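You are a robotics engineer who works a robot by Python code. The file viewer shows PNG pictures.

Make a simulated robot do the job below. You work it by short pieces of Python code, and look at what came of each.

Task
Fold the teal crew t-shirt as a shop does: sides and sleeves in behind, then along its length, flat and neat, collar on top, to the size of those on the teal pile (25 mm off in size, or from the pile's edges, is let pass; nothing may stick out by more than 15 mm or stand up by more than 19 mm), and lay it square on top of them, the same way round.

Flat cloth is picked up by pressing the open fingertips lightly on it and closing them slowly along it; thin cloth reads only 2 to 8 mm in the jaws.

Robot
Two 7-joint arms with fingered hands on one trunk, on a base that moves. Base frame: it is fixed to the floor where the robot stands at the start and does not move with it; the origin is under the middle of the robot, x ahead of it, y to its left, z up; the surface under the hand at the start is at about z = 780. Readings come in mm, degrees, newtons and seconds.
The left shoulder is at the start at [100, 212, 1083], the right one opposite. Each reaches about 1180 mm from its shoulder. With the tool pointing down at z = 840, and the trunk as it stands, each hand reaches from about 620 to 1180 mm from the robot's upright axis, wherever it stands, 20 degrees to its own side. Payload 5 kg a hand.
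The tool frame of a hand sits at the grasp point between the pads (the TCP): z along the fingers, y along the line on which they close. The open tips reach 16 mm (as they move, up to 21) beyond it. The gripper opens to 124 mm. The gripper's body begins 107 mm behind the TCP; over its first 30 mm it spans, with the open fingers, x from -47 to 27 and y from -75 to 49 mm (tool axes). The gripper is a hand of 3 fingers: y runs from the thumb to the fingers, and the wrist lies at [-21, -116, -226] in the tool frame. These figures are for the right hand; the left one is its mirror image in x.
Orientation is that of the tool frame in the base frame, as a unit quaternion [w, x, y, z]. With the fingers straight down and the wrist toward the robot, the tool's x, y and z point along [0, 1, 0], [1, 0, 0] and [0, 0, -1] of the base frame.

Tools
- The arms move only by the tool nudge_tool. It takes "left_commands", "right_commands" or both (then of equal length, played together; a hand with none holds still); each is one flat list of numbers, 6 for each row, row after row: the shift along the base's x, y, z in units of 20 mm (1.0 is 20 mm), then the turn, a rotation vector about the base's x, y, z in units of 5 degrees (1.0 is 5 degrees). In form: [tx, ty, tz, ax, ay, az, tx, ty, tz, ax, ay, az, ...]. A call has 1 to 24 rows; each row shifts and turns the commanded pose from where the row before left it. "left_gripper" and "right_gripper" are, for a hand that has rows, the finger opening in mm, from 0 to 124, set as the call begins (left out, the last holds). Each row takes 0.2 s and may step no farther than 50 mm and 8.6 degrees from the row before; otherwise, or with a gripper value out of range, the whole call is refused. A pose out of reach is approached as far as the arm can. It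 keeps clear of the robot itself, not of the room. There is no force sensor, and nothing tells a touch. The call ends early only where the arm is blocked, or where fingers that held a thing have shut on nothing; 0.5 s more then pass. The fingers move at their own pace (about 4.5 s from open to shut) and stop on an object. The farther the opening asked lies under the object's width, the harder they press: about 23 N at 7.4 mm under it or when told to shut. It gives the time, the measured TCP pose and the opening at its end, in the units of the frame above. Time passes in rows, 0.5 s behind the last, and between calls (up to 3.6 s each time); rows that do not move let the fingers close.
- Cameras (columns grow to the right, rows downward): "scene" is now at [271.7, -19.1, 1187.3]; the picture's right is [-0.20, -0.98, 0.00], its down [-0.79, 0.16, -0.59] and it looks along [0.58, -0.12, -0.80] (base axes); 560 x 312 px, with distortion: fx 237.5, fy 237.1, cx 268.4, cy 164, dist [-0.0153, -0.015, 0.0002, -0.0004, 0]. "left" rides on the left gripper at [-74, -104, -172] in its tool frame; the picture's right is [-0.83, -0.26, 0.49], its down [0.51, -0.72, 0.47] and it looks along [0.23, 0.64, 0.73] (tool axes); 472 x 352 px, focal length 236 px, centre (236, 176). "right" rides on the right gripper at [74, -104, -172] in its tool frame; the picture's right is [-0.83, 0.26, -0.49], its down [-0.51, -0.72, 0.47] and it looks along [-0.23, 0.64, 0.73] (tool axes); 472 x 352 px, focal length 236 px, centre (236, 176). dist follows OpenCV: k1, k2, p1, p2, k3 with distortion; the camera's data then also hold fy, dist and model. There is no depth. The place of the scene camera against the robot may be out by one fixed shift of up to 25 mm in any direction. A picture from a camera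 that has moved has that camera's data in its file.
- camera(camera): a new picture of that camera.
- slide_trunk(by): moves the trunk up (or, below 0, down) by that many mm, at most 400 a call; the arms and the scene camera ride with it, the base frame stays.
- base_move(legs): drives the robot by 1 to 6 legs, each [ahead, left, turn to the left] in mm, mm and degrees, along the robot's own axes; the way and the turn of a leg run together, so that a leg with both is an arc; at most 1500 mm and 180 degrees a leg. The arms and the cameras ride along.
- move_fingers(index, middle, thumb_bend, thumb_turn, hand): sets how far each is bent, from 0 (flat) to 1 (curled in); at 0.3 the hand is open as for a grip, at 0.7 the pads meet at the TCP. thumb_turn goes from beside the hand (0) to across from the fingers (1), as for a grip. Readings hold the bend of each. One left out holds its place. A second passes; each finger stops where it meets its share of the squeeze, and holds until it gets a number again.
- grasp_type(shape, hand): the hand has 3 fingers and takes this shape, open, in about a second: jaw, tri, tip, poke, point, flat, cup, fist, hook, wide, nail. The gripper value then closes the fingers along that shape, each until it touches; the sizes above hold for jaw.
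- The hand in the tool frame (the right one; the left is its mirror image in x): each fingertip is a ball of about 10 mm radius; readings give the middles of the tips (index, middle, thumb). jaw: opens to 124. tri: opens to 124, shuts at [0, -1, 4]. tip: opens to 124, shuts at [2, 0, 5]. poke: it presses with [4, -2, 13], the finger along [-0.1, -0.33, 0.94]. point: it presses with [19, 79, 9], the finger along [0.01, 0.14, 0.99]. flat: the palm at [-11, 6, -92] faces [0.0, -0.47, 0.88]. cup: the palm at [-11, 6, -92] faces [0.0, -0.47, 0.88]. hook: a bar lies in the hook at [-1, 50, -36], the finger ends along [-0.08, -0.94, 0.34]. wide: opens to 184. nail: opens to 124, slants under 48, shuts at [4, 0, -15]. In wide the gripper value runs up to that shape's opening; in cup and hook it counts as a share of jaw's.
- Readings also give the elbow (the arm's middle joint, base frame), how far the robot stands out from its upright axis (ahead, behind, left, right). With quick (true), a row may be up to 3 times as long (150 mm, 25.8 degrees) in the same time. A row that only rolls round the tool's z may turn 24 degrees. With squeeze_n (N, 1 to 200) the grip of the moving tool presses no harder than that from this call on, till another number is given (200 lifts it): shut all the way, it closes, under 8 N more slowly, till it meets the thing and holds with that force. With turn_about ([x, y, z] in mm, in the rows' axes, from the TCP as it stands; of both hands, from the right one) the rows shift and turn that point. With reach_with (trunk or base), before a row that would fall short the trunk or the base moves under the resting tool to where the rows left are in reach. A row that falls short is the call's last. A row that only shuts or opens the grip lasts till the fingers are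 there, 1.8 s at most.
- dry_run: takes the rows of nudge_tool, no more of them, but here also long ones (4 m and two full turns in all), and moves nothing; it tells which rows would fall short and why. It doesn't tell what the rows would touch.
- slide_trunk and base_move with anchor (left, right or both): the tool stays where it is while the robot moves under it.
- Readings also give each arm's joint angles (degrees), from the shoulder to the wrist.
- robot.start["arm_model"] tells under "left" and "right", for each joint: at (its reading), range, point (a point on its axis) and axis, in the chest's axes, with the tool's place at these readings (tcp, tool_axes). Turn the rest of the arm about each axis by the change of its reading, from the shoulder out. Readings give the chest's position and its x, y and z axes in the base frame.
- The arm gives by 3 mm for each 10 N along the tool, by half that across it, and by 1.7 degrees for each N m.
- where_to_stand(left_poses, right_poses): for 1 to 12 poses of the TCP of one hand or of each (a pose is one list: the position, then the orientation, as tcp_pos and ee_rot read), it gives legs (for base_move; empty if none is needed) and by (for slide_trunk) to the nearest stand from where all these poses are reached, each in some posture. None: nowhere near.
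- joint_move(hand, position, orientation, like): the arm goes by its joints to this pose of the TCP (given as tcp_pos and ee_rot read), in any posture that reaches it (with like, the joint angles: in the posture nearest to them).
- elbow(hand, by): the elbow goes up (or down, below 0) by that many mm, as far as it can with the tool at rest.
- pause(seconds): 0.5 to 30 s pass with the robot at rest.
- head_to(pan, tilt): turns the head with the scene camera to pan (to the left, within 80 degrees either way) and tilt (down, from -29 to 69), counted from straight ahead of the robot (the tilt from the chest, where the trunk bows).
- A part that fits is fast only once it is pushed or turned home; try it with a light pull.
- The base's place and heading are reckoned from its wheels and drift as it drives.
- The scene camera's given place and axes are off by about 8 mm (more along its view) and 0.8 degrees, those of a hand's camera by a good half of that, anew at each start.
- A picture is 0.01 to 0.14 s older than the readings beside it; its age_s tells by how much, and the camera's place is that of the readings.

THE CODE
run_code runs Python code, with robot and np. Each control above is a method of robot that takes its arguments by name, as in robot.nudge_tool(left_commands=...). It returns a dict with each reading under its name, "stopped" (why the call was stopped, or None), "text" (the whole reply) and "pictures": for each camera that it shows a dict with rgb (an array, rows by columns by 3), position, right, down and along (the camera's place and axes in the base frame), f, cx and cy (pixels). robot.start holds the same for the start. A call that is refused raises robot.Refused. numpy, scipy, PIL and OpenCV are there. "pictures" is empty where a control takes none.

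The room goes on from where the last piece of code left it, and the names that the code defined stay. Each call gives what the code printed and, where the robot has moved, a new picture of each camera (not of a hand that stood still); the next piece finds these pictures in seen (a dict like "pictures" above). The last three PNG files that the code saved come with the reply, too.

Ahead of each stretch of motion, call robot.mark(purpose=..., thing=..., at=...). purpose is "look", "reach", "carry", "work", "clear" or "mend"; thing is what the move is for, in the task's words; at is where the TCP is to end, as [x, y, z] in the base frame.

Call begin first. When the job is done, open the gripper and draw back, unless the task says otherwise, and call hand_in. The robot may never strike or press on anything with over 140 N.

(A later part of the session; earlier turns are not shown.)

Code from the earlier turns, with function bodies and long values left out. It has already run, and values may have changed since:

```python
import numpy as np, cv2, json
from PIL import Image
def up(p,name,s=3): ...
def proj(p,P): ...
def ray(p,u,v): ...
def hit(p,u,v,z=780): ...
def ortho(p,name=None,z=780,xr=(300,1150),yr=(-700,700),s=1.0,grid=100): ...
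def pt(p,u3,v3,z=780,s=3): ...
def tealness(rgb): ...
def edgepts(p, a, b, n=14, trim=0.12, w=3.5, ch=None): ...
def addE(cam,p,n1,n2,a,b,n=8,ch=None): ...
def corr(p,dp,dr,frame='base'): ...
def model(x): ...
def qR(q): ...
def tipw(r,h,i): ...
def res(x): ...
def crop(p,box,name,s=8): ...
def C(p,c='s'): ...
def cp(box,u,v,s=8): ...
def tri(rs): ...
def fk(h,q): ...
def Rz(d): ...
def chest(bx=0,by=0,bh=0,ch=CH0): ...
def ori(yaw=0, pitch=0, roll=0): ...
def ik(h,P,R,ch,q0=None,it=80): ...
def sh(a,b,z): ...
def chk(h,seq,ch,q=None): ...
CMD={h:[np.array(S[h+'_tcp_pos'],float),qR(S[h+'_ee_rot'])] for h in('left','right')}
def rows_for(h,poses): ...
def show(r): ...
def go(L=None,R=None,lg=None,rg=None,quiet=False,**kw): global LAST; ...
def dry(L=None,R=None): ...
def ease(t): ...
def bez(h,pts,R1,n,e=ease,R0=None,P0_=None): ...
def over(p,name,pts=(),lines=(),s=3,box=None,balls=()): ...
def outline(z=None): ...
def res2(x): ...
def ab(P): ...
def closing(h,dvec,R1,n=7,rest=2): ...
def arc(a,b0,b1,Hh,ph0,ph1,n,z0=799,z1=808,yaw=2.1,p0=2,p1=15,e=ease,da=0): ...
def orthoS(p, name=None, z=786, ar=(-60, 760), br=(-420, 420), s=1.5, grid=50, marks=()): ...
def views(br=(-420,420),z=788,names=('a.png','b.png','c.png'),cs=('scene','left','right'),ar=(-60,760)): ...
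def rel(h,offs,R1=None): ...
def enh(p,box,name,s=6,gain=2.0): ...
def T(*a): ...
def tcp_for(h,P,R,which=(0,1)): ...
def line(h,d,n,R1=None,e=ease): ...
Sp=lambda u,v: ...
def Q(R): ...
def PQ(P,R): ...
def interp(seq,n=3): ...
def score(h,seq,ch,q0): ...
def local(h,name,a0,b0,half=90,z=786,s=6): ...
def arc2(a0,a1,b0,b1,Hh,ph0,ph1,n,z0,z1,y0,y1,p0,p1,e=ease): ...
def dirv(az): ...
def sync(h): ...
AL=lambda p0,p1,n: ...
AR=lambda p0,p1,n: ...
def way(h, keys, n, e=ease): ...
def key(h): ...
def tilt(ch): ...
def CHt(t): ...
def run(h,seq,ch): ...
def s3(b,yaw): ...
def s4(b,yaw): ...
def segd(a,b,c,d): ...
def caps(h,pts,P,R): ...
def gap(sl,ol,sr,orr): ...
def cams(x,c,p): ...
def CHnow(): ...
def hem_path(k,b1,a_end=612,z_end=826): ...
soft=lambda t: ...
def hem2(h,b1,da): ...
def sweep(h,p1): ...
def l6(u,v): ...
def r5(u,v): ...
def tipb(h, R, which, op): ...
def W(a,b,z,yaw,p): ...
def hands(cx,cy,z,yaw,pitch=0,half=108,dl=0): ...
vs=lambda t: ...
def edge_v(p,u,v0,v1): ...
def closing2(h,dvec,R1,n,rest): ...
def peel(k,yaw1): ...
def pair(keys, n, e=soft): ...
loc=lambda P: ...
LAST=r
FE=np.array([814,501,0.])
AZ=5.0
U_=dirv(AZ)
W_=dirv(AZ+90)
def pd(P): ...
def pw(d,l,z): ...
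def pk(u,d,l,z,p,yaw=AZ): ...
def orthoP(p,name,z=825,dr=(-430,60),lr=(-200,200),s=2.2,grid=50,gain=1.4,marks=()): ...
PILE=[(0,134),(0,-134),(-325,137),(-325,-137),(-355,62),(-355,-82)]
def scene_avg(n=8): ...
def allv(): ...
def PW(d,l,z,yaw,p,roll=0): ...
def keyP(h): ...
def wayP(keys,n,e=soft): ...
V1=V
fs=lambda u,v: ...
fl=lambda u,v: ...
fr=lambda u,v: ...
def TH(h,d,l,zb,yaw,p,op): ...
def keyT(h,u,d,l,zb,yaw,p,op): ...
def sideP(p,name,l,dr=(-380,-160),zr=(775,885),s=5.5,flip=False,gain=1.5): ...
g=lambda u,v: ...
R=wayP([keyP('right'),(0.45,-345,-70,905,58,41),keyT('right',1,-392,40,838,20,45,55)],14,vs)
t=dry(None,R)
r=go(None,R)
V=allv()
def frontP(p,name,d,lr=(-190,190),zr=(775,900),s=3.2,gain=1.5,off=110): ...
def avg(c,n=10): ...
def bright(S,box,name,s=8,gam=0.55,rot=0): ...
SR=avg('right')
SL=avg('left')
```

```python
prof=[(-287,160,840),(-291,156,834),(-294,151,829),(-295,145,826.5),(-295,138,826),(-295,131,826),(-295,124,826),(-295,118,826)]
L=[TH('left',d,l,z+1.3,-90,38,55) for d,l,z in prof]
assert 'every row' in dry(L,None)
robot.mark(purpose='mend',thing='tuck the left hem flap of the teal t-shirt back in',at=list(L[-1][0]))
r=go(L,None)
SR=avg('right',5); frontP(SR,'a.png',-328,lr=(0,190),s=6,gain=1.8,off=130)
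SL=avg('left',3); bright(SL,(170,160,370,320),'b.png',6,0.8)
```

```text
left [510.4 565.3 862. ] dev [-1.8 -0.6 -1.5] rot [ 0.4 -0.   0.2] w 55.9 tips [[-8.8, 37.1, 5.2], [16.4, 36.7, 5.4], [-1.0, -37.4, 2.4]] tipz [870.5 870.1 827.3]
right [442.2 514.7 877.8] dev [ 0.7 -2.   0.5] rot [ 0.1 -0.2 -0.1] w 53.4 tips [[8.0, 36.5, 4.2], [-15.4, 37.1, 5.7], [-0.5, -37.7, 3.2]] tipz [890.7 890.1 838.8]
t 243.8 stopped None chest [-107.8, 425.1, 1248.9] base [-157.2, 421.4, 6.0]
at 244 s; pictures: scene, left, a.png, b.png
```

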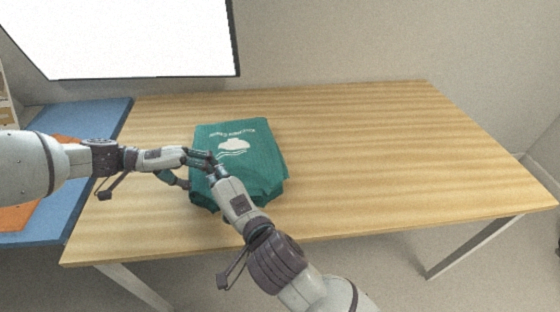

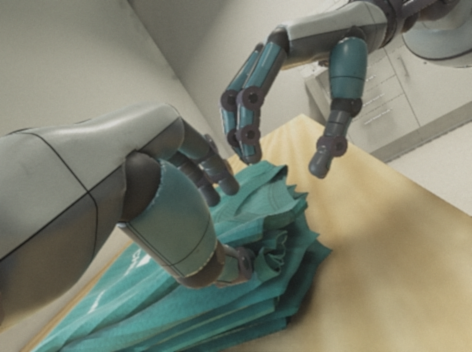

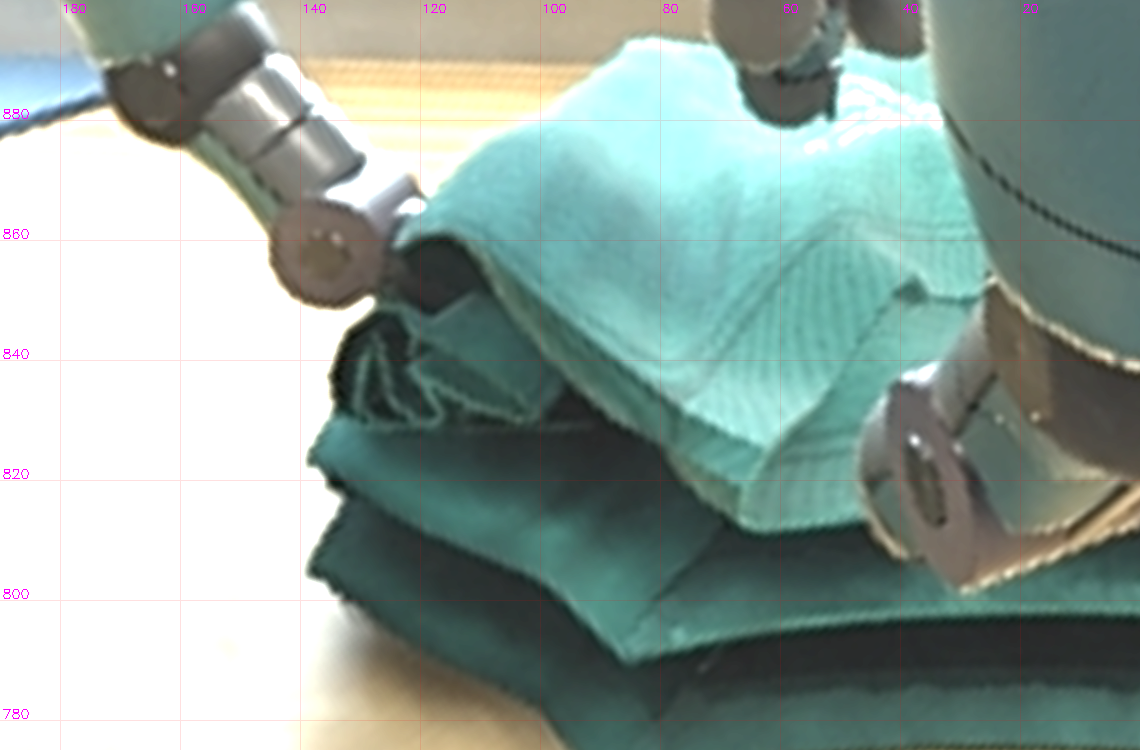

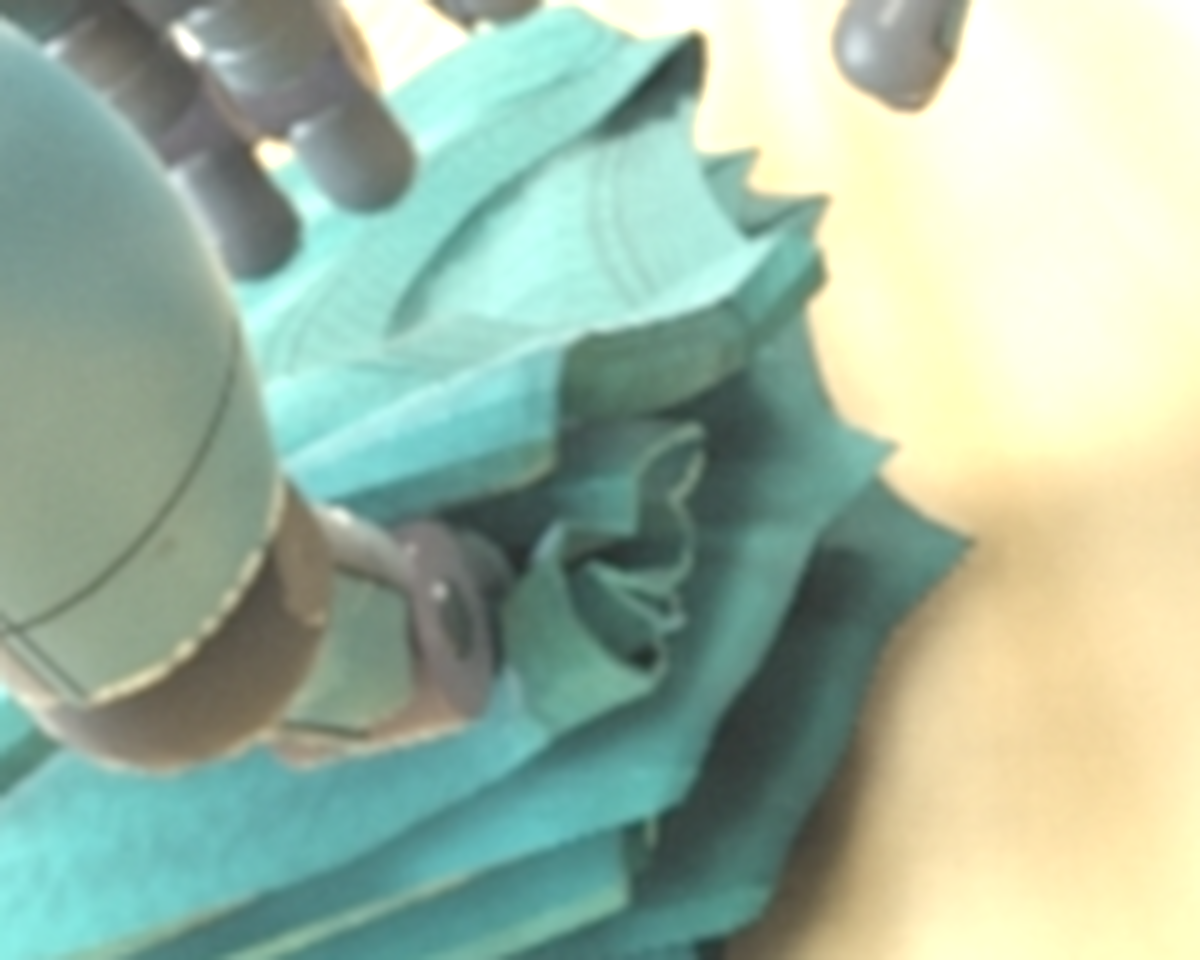

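```python
prof=[(-295,116,828),(-295,111,829.5),(-295,105,830),(-295,100,830),(-295,98,833),(-295,100,839),(-295,104,845)]
L=[TH('left',d,l,z+1.3,-90,38,55) for d,l,z in prof]
print(np.round(pd(L[4][0])),L[4][0][2],[np.round([*pd(tipw(LAST,'right',i)),tipw(LAST,'right',i)[2]]) for i in range(3)])
print(np.round(pd(L[4][0]+L[4][1]@[-9,37,5])),(L[4][0]+L[4][1]@[-9,37,5])[2])
print(dry(L,None))
```

```text
[-295.   71.] 870.539348339139 [array([-345.,   63.,  901.]), array([-336.,   42.,  900.]), array([-392.,   37.,  849.])]
[-304.   39.] 889.3787691581548
every row is in reach
left fingertips at the last pose, as now bent (base frame): [[506.0, 518.0, 899.0], [531.0, 520.0, 899.0], [510.0, 579.0, 855.0]]
at 244 s; pictures: scene
```

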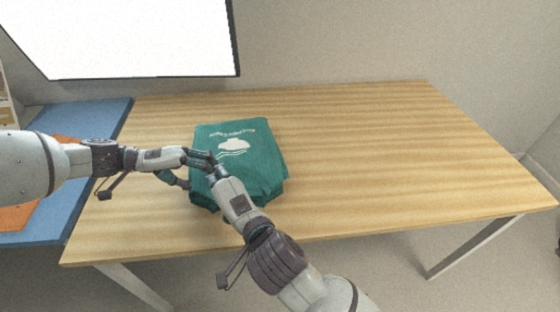

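```python
R=bez('right',[CMD['right'][0]-22*U_],CMD['right'][1],3)+[(CMD['right'][0]-22*U_,CMD['right'][1])]*4
assert 'every row' in dry(L,R)
r=go(L,R)
SR=avg('right',5); frontP(SR,'a.png',-328,lr=(0,190),s=6,gain=1.8,off=130)
SL=avg('left',3); bright(SL,(130,160,370,352),'b.png',5,0.8)
```

```text
left [511.9 551.4 880.3] dev [-1.5 -0.5 -2.2] rot [ 0.3 -0.   0.2] w 55.6 tips [[-8.8, 37.1, 5.2], [16.4, 36.7, 5.4], [-1.0, -37.4, 2.4]] tipz [888.9 888.5 845.5]
right [420.3 513.6 877.6] dev [ 0.7 -1.2  0.3] rot [ 0.1 -0.2 -0.2] w 53.4 tips [[8.0, 36.5, 4.2], [-15.4, 37.1, 5.7], [-0.5, -37.7, 3.2]] tipz [890.5 889.9 838.6]
t 245.8 stopped None chest [-107.5, 425.1, 1248.0] base [-157.2, 421.4, 6.0]
at 246 s; pictures: scene, right, left, a.png, b.png
```

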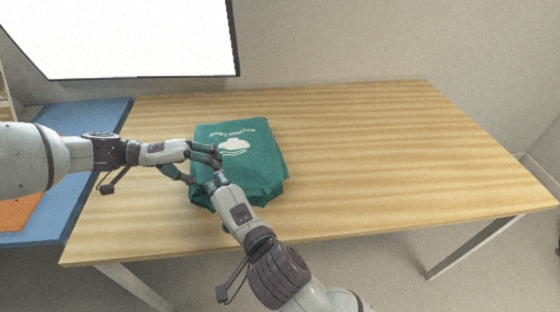

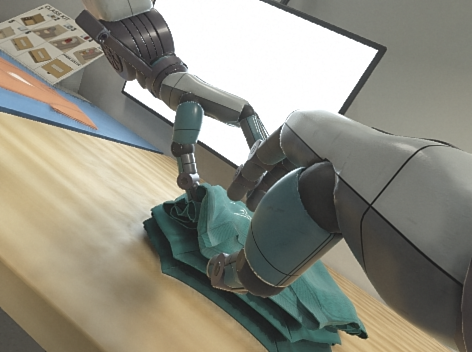

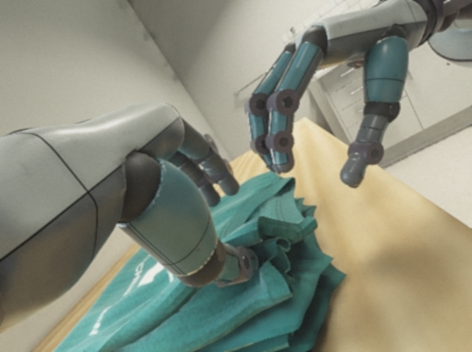

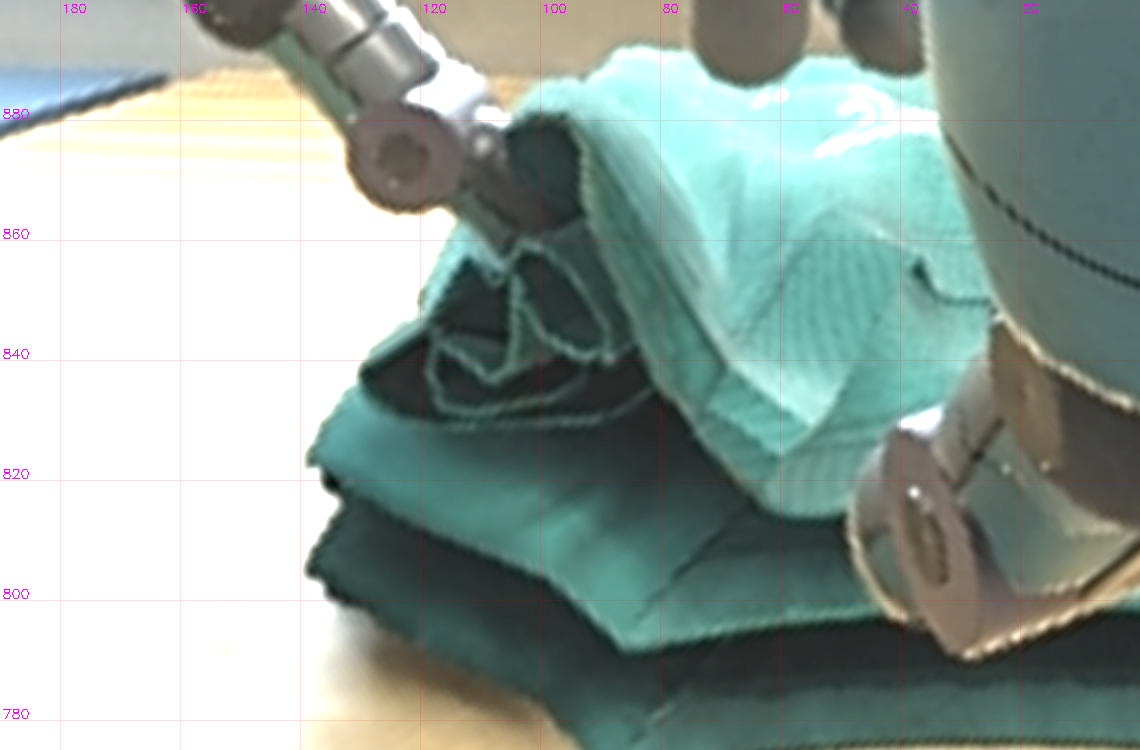

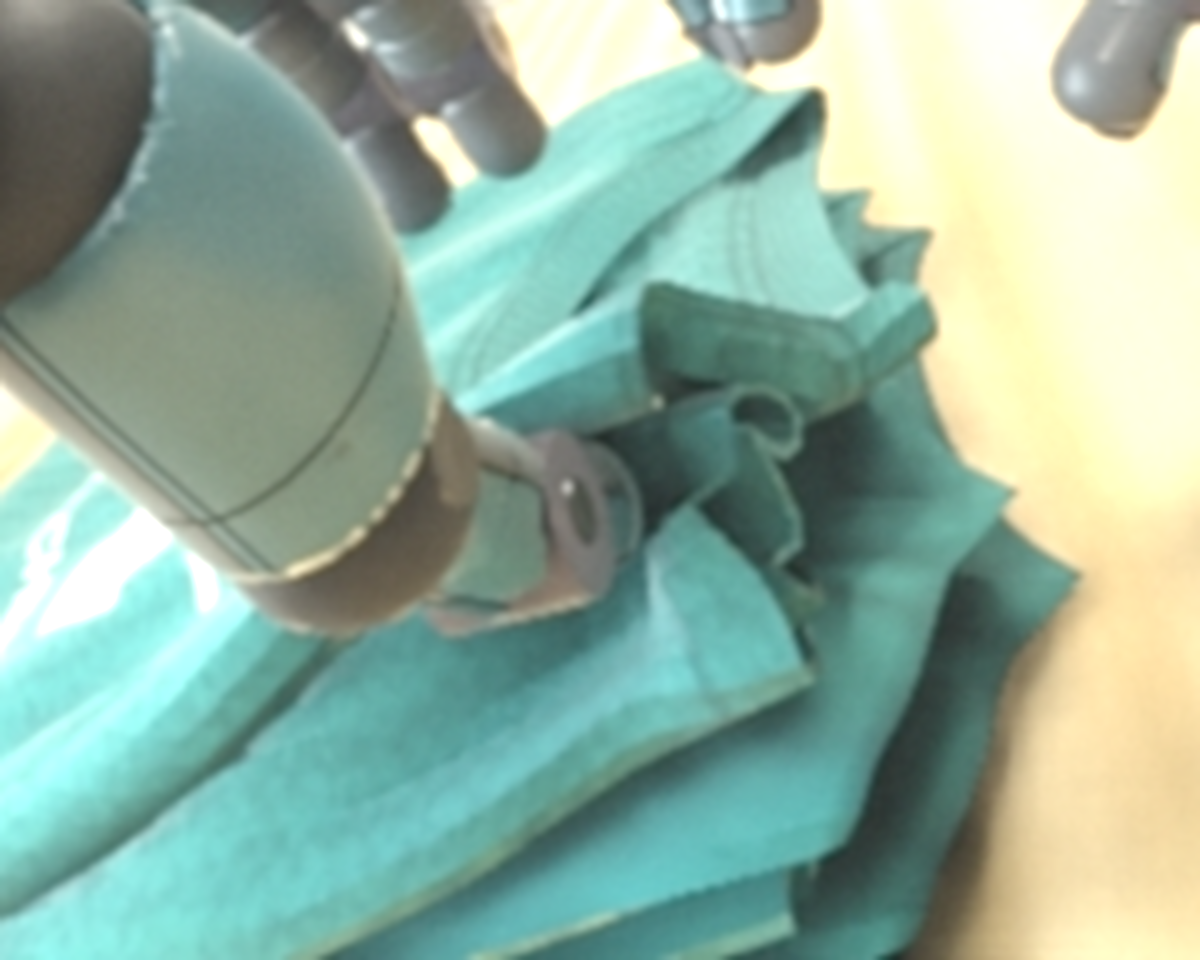

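```python
L=[TH('left',-295,104+1*min(1,(i+1)/10),846.5+7*min(1,(i+1)/6),-90,38,55-50*min(1,(i+1)/10)) for i in range(12)]
assert 'every row' in dry(L,None)
robot.mark(purpose='mend',thing='lift the left shoulder of the teal t-shirt off the hem flap',at=list(L[-1][0]+[15,0,50]))
r=go(L,None,lg=0)
L=line('left',16*U_-2*W_+[0,0,52],6)
assert 'every row' in dry(L,None)
r=go(L,None)
SR=avg('right',5); frontP(SR,'a.png',-328,lr=(0,190),zr=(785,930),s=6,gain=1.8,off=130)
SL=avg('left',3); bright(SL,(130,160,370,352),'b.png',5,0.8)
```

```text
left [510.  571.9 872.9] dev [-1.6 -0.6 -1.4] rot [ 0.3 -0.   0.2] w 0.0 tips [[-8.7, 7.9, 5.6], [16.1, 3.7, 5.0], [0.1, -14.8, 4.6]] tipz [863.3 861.2 850.2]
right [420.4 513.6 877.6] dev [ 0.8 -1.2  0.3] rot [ 0.1 -0.2 -0.2] w 53.4 tips [[8.0, 36.5, 4.2], [-15.4, 37.1, 5.7], [-0.5, -37.7, 3.2]] tipz [890.5 889.9 838.6]
t 248.7 stopped None chest [-107.4, 425.1, 1248.1] base [-157.2, 421.4, 6.0]
left [526.9 571.4 925. ] dev [-0.8 -0.5 -1.3] rot [ 0.3 -0.   0.2] w 0.0 tips [[-10.4, 7.4, 5.8], [16.3, 4.8, 5.6], [-0.3, -13.3, 5.0]] tipz [914.9 913.5 902.9]
right [420.4 513.6 877.6] dev [ 0.8 -1.2  0.3] rot [ 0.2 -0.2 -0.1] w 53.4 tips [[8.0, 36.5, 4.2], [-15.4, 37.1, 5.7], [-0.5, -37.7, 3.2]] tipz [890.6 889.9 838.6]
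t 250.6 stopped None chest [-107.4, 425.0, 1248.1] base [-157.2, 421.4, 6.0]
at 253 s; pictures: scene, left, a.png, b.png
```

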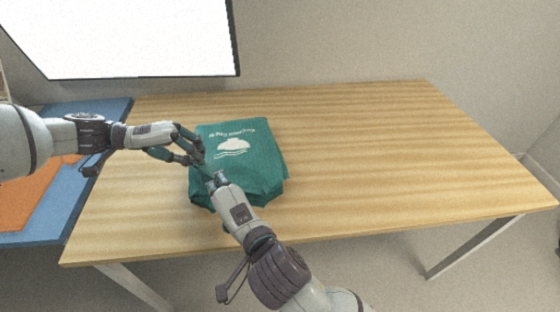

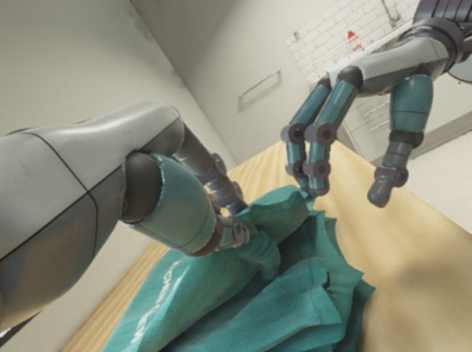

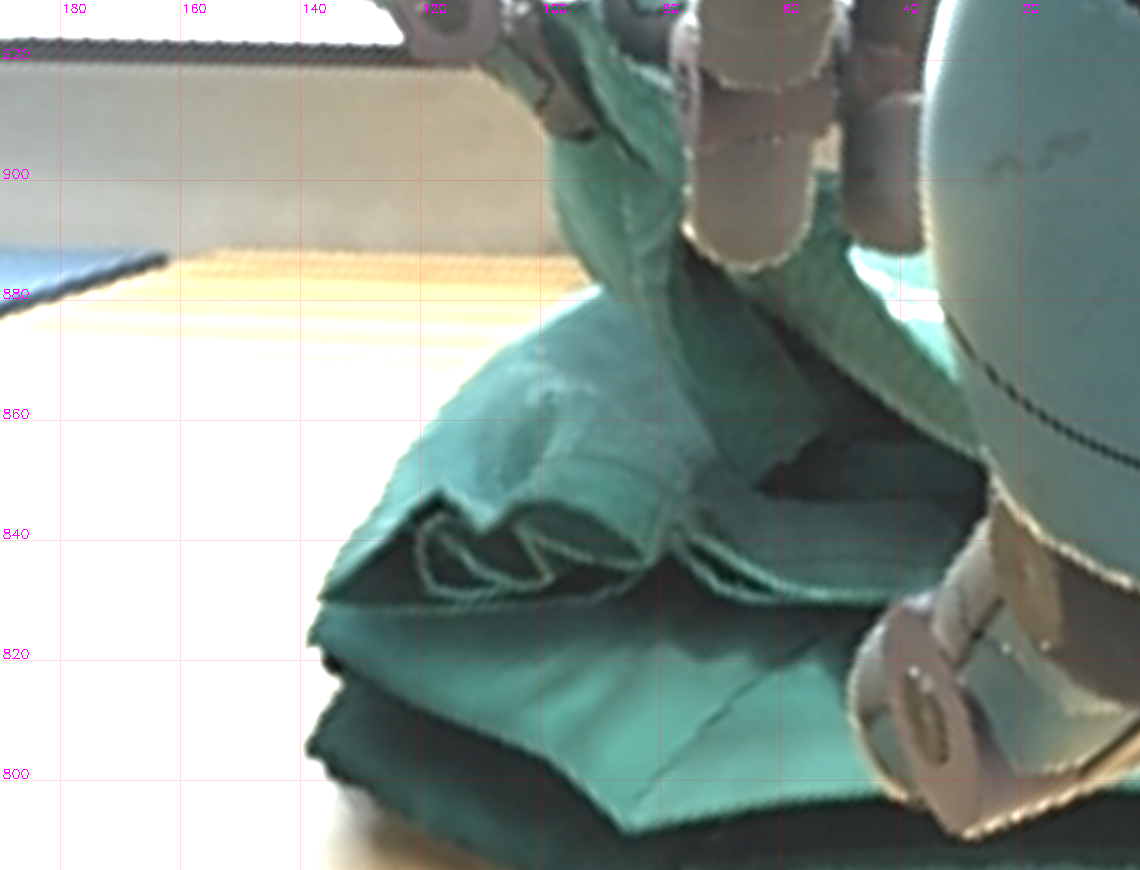

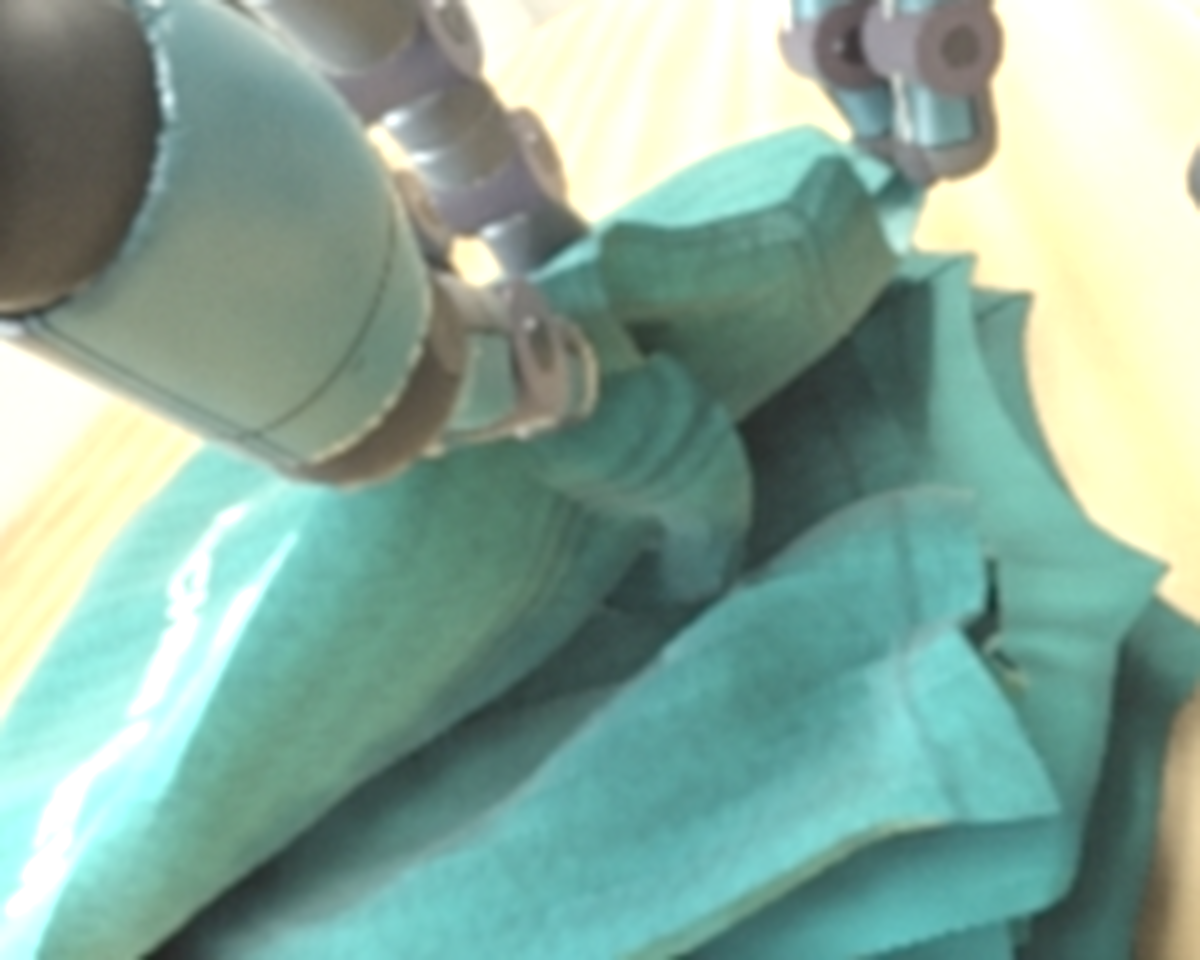

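```python
k=keyP('left'); print(np.round(k,1))
L=wayP([k,(0.45,-287,103,900,-90,40),(1,-296,117,870,-90,46)],8)
assert 'every row' in dry(L,None)
robot.mark(purpose='mend',thing='lay the left shoulder of the teal t-shirt back',at=list(L[-1][0]))
r=go(L,None)
SR=avg('right',5); frontP(SR,'a.png',-328,lr=(0,190),zr=(785,930),s=6,gain=1.8,off=130)
SL=avg('left',3); bright(SL,(130,160,370,352),'b.png',5,0.8)
orthoP(avg('scene',4),'c.png',z=836,marks=PILE,gain=2)
```

```text
[   0.  -279.    95.6  926.3  -90.    38. ]
left [508.  592.  868.9] dev [-0.9  0.2 -1.1] rot [ 0.2  0.1 -0.1] w 0.0 tips [[-10.4, 7.4, 5.8], [16.4, 5.2, 6.9], [-0.4, -12.2, 5.0]] tipz [860.2 857.8 846.7]
right [420.4 513.7 877.6] dev [ 0.8 -1.1  0.3] rot [ 0.1 -0.2 -0.2] w 53.4 tips [[8.0, 36.5, 4.2], [-15.4, 37.1, 5.7], [-0.5, -37.7, 3.2]] tipz [890.5 889.9 838.6]
t 254.7 stopped None chest [-107.4, 425.3, 1248.2] base [-157.2, 421.4, 6.0]
at 256 s; pictures: scene, left, a.png, b.png, c.png
```

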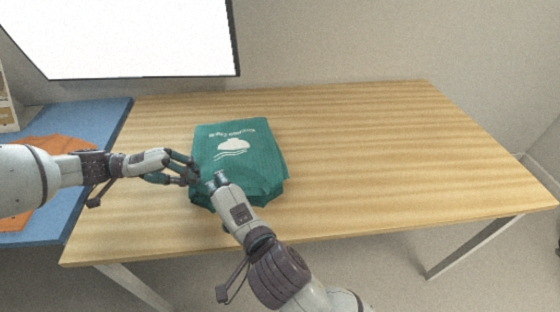

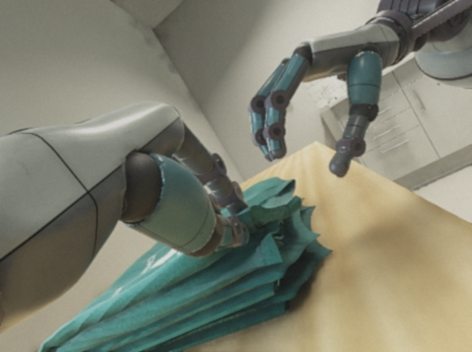

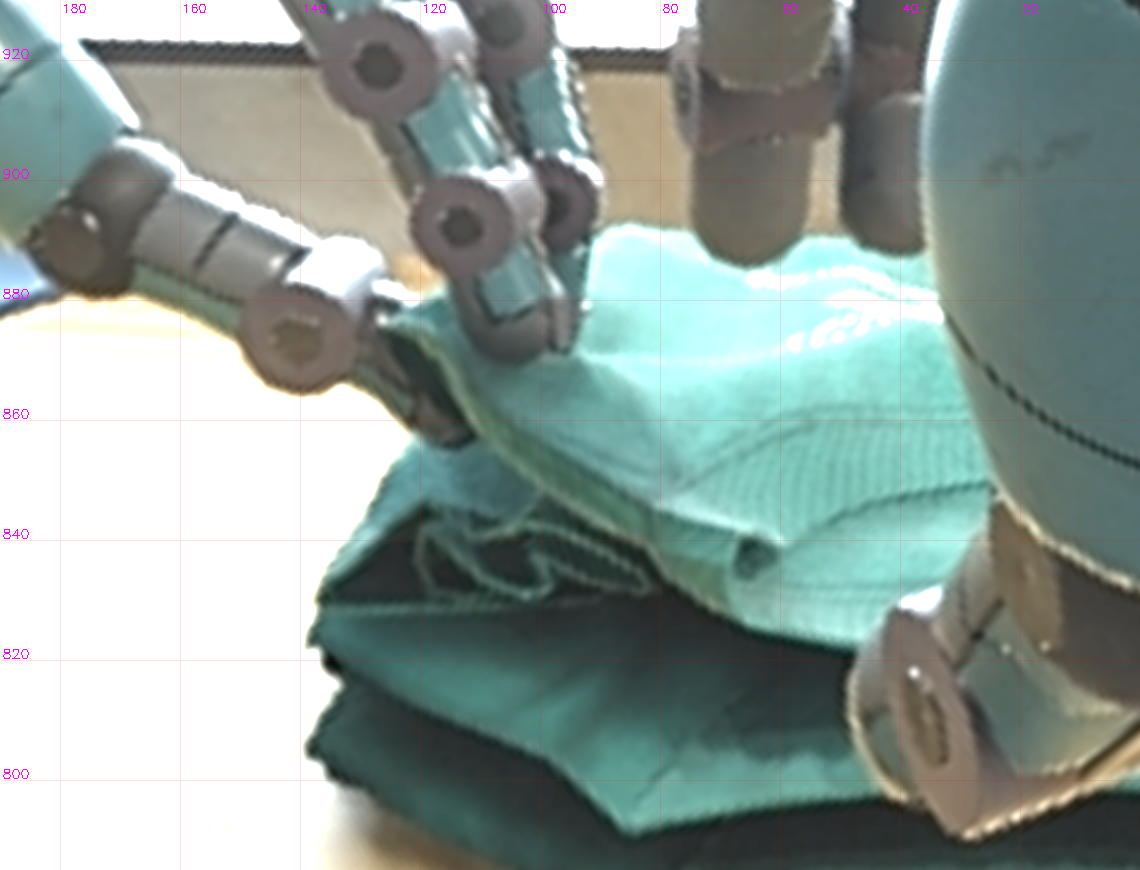

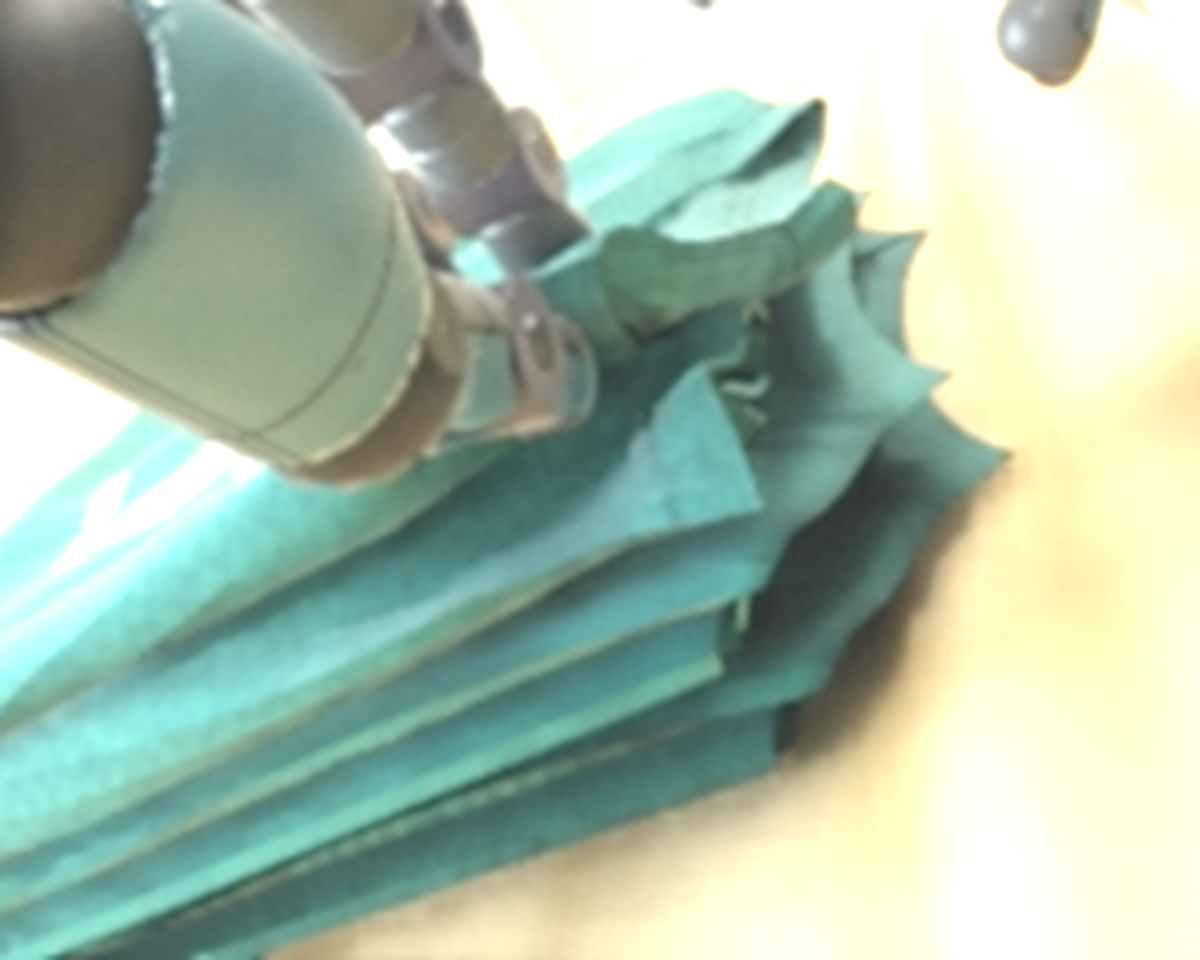

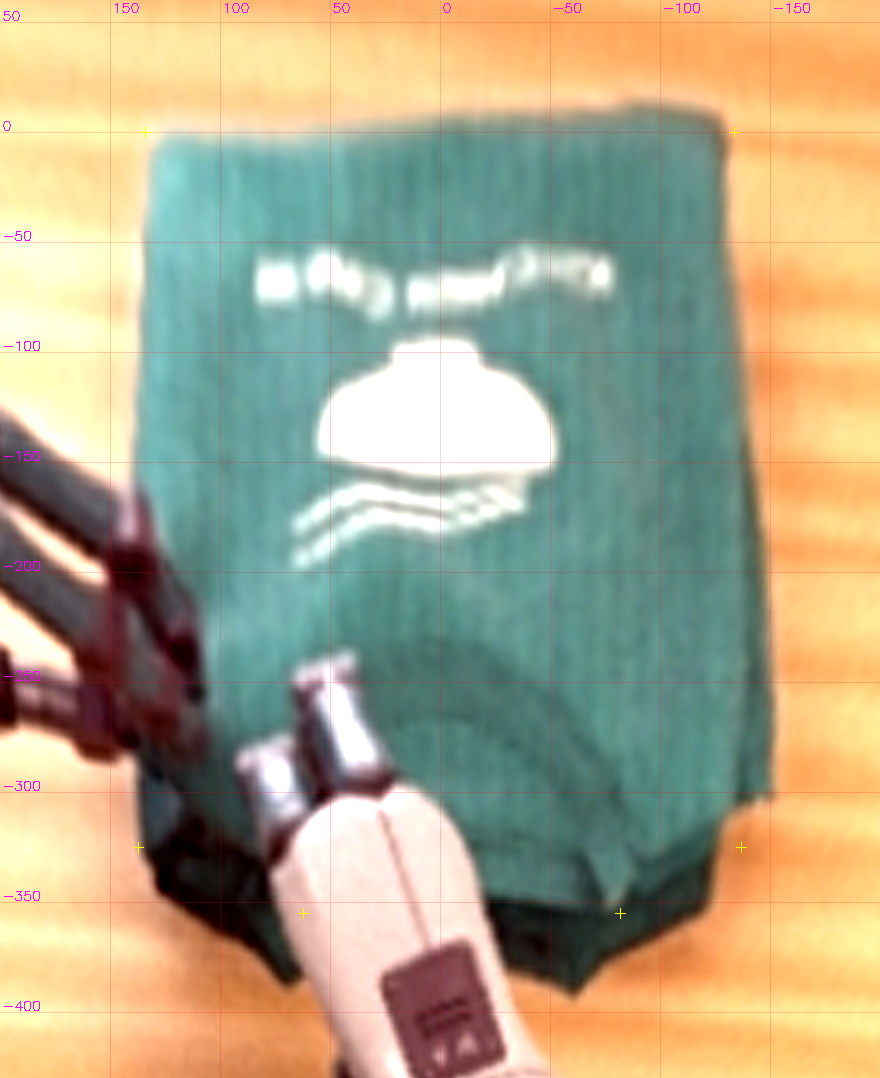

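```python
print(pd(tipw(LAST,'left',2)),tipw(LAST,'left',2)[2]-10)
prof=[(123,846,5),(123,845,9),(125,845,14),(129,845,19),(136,846,22),(146,848,22),(158,853,22),(168,861,22),(174,870,22)]
L=[TH('left',-296,l,z+1.2,-90,46,op) for l,z,op in prof]
assert 'every row' in dry(L,None)
robot.mark(purpose='clear',thing='left shoulder of the teal t-shirt',at=list(L[-1][0]))
r=go(L,None,lg=22)
SR=avg('right',5); frontP(SR,'a.png',-328,lr=(0,190),zr=(785,930),s=6,gain=1.8,off=130)
SL=avg('left',3); bright(SL,(130,160,370,352),'b.png',5,0.8)
orthoP(avg('scene',4),'c.png',z=836,marks=PILE,gain=2)
```

```text
[-297.3  122.2] 846.665493803879
left [502.9 637.1 897.3] dev [-2.1  0.2 -1.8] rot [0.3 0.2 0. ] w 22.6 tips [[-7.9, 20.6, 5.7], [15.2, 20.9, 4.5], [0.1, -22.0, 4.0]] tipz [898.1 899.1 868.8]
right [420.4 513.6 877.5] dev [ 0.8 -1.2  0.2] rot [ 0.2 -0.2 -0.1] w 53.4 tips [[8.0, 36.5, 4.2], [-15.4, 37.1, 5.7], [-0.5, -37.7, 3.2]] tipz [890.5 889.8 838.5]
t 257.9 stopped None chest [-107.5, 425.0, 1249.0] base [-157.2, 421.4, 6.0]
at 258 s; pictures: scene, left, a.png, b.png, c.png
```

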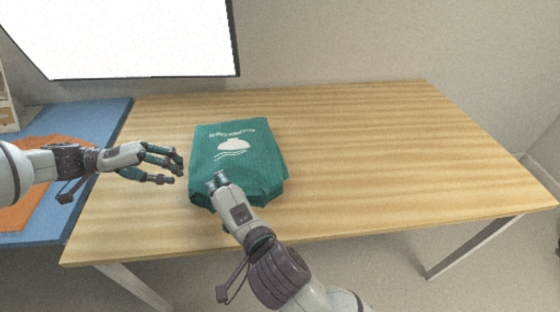

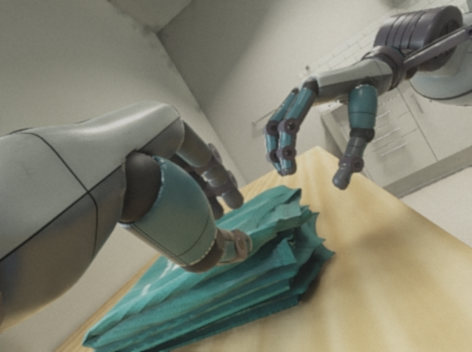

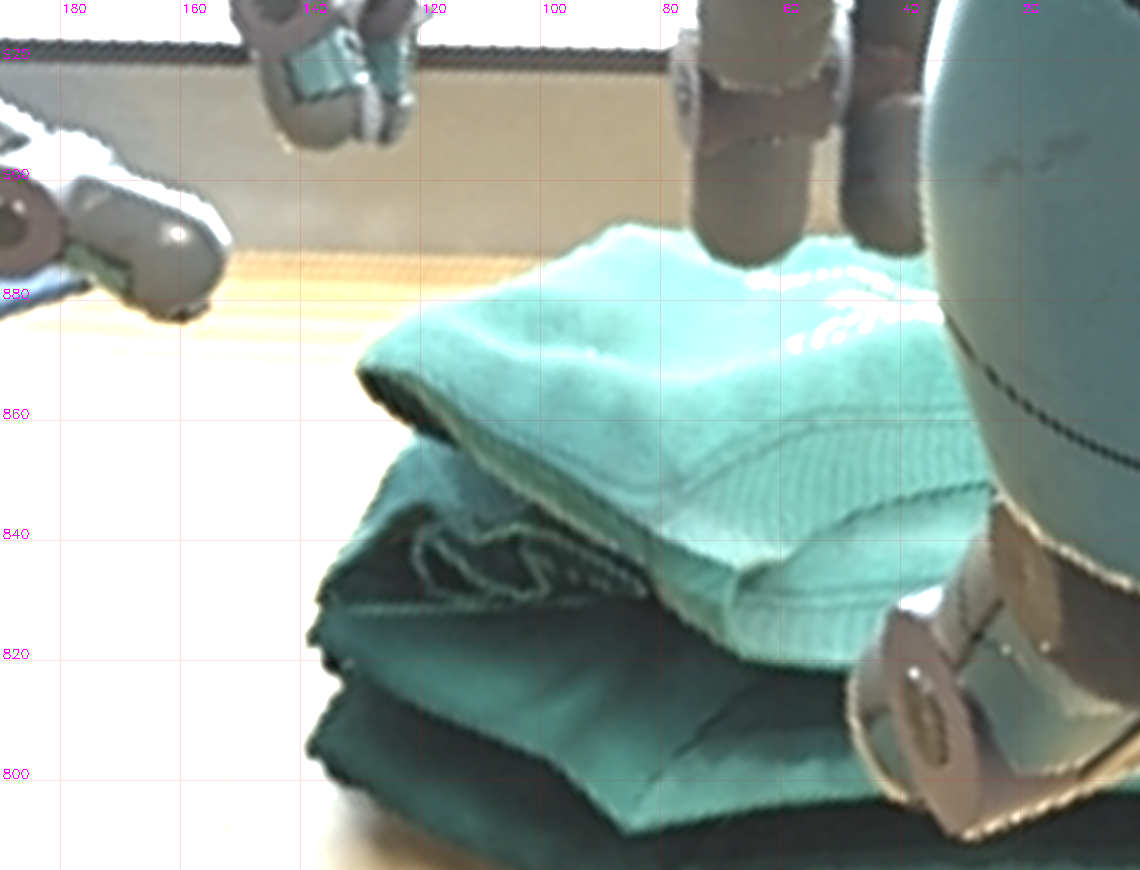

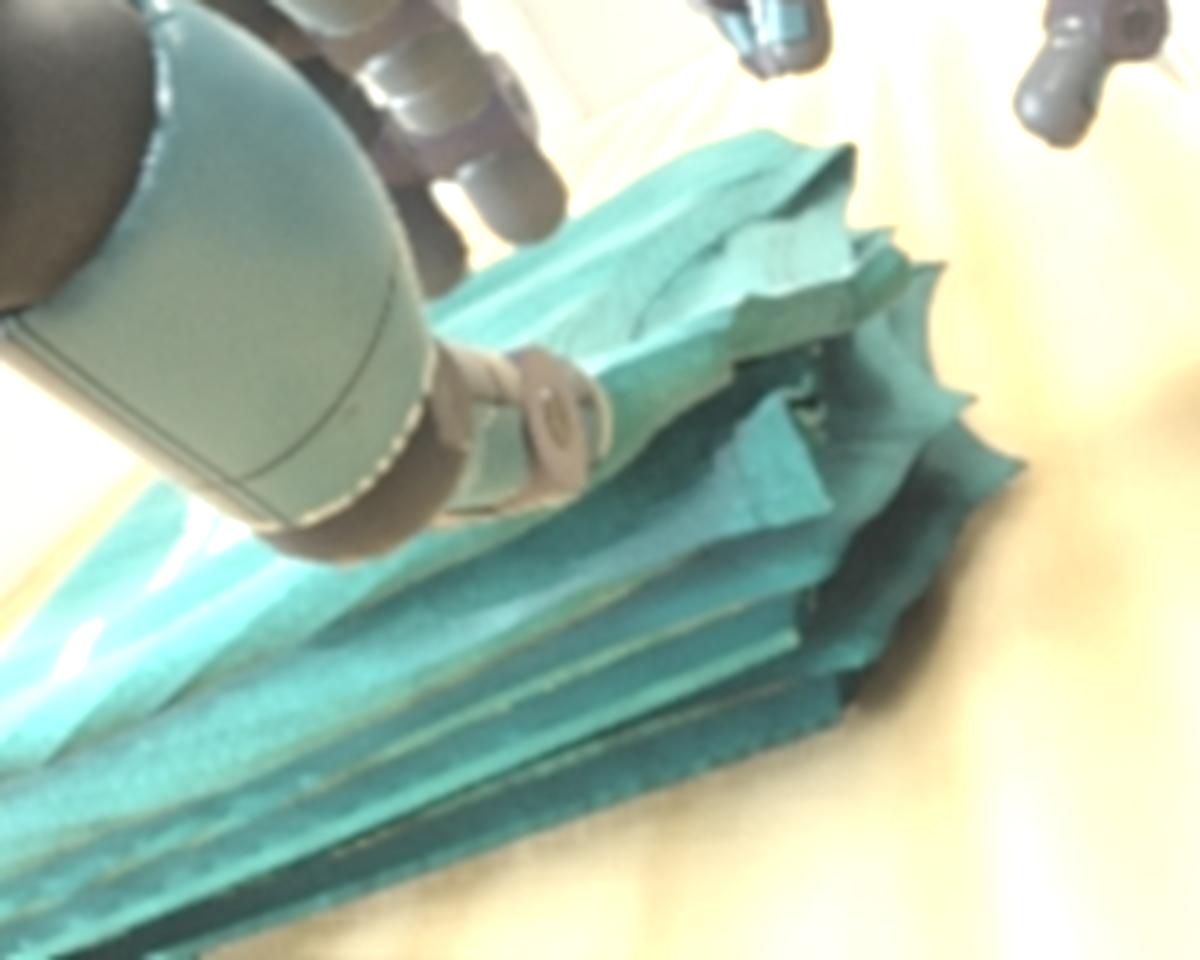

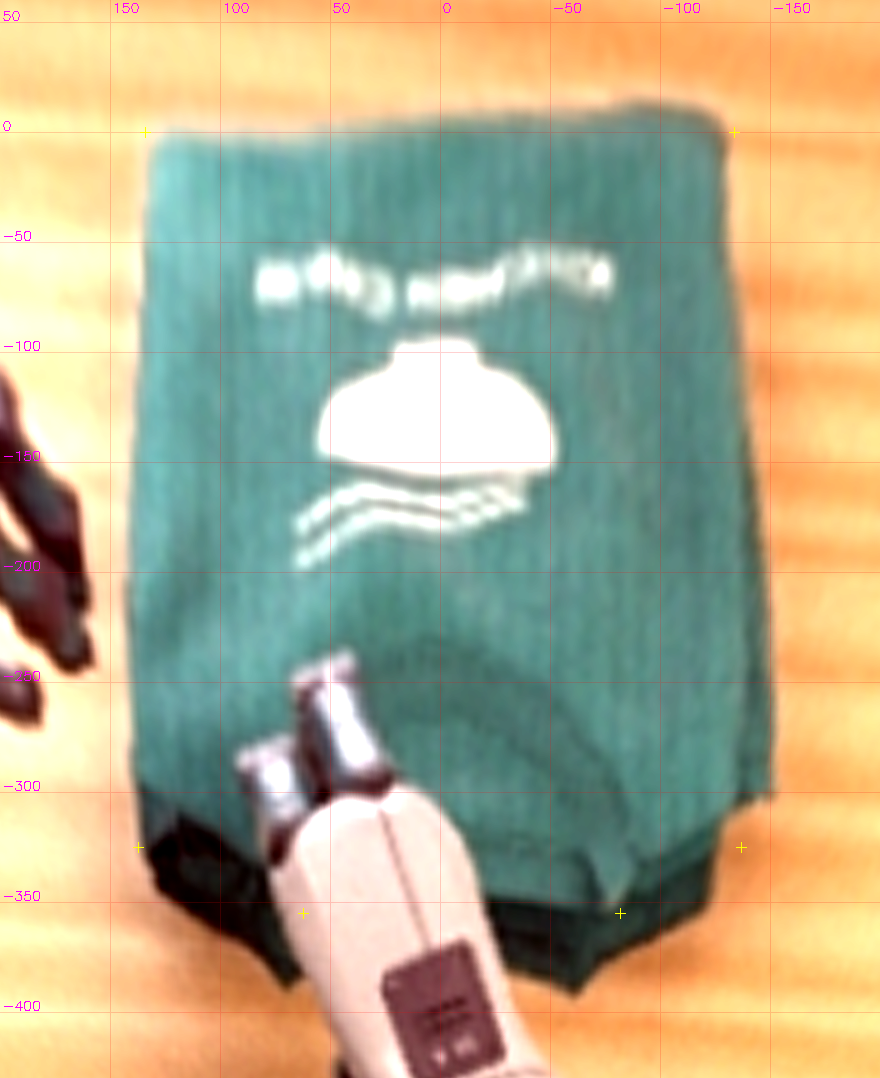

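```python
robot.mark(purpose='mend',thing='pat the left shoulder of the teal t-shirt flat',at=list(pw(-300,215,755)))
r=robot.grasp_type(shape='flat',hand='left'); LAST=r
print(r['left_fingertips'],r['left_bend'],r['left_tcp_pos'])
p=robot.camera(camera='right')['pictures']['right']; Image.fromarray(p['rgb']).resize((1180,880),Image.BICUBIC).save('a.png')
```

```text
[[-15.8, 117.3, -28.1], [14.6, 122.0, -14.7], [-58.9, 65.3, -55.8]] [0.02, 0.05, 0.33, 0.13] [502.7, 637.1, 897.4]
at 259 s; pictures: scene, left, a.png
```

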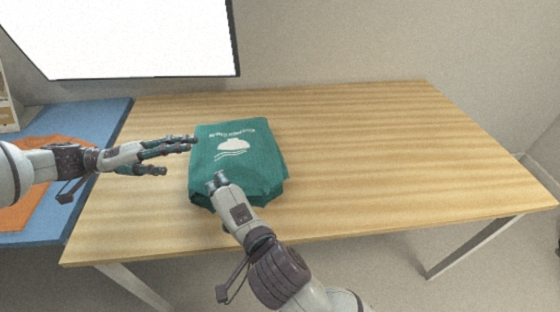

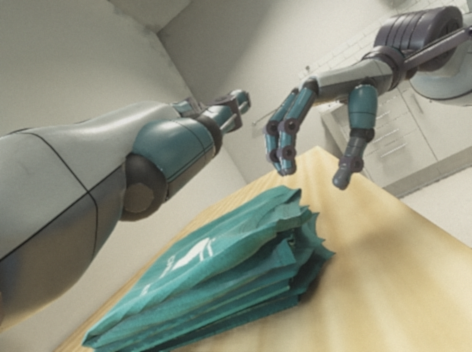

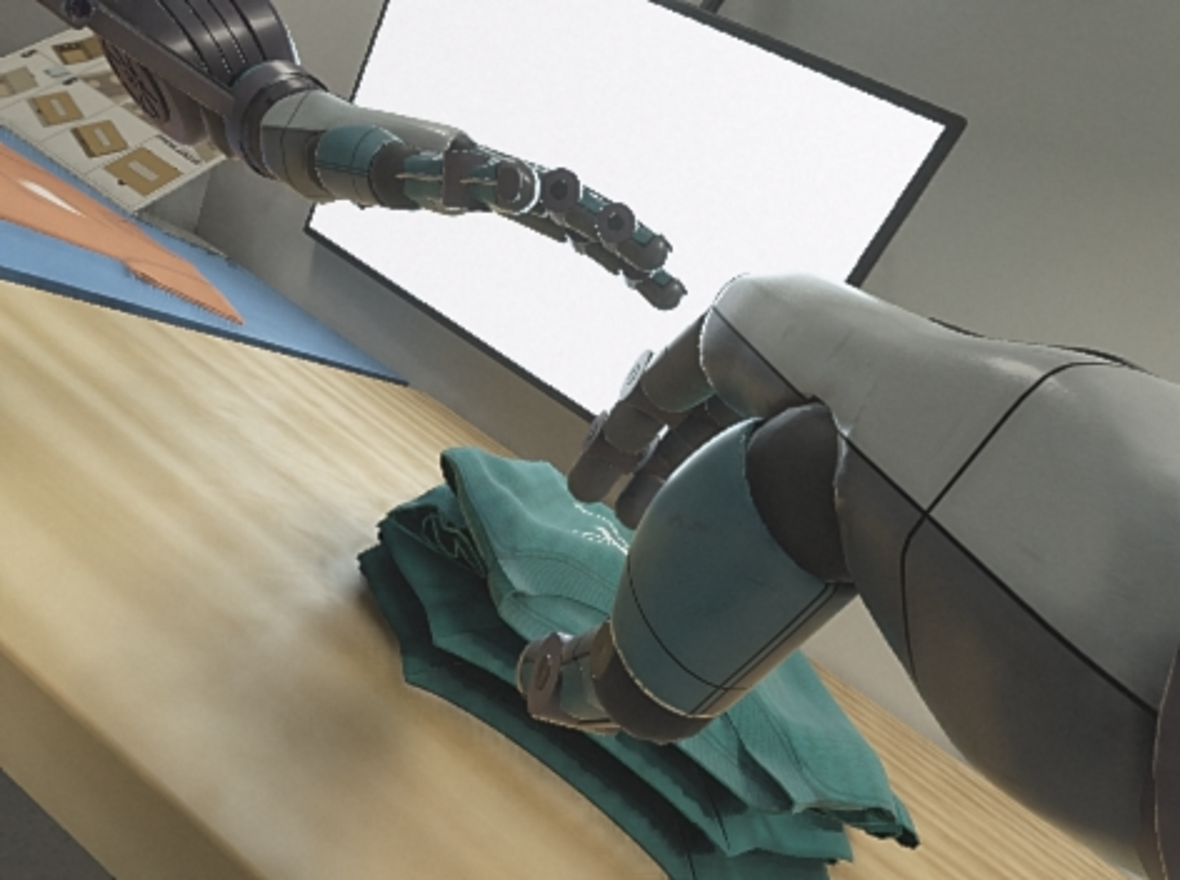

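```python
def FT(h,d,l,zb,yaw,p,roll=0):
    Rm=ori(AZ+yaw,p,roll); t=np.mean(LAST[h+'_fingertips'][:2],0); return (pw(d,l,zb)+[0,0,10]-Rm@t,Rm)
Pg,Rg=FT('left',-290,88,885,-90,24)
L=bez('left',[Pg+[0,15,40],Pg],Rg,8)
t=dry(L,None); print(t); assert 'every row' in t
r=go(L,None); print(r['left_bend'],r['left_joint angles'],r['left_elbow'])
print([np.round([*pd(tipw(r,'left',i)),tipw(r,'left',i)[2]-10]) for i in range(3)])
SR=avg('right',3); frontP(SR,'a.png',-295,lr=(40,380),zr=(785,960),s=3.4,gain=1.5,off=120)
```

```text
every row is in reach
left fingertips at the last pose, as now bent (base frame): [[501.0, 567.0, 898.0], [532.0, 560.0, 888.0], [453.0, 622.0, 903.0]]
left [508.  664.  825.5] dev [-1.3  0.3 -1.3] rot [0.1 0.1 0. ] w 0.0 tips [[-16.7, 118.9, -29.5], [14.0, 131.1, -24.2], [-50.8, 70.7, -57.7]] tipz [890.7 890.7 897. ]
right [420.3 513.8 877.7] dev [ 0.7 -1.   0.4] rot [ 0.1 -0.2 -0.2] w 53.4 tips [[8.0, 36.5, 4.2], [-15.4, 37.1, 5.7], [-0.5, -37.7, 3.2]] tipz [890.6 890.  838.7]
t 261.0 stopped None chest [-107.8, 425.1, 1249.5] base [-157.2, 421.4, 6.0]
[0.0, 0.0, 0.32, 0.0] [119.8, 50.1, -126.8, 88.3, -5.5, 45.9, 68.6] [181.0, 1018.0, 1234.0]
[array([-307.,   92.,  891.]), array([-276.,   79.,  891.]), array([-341.,  148.,  897.])]
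at 261 s; pictures: scene, left, a.png
```

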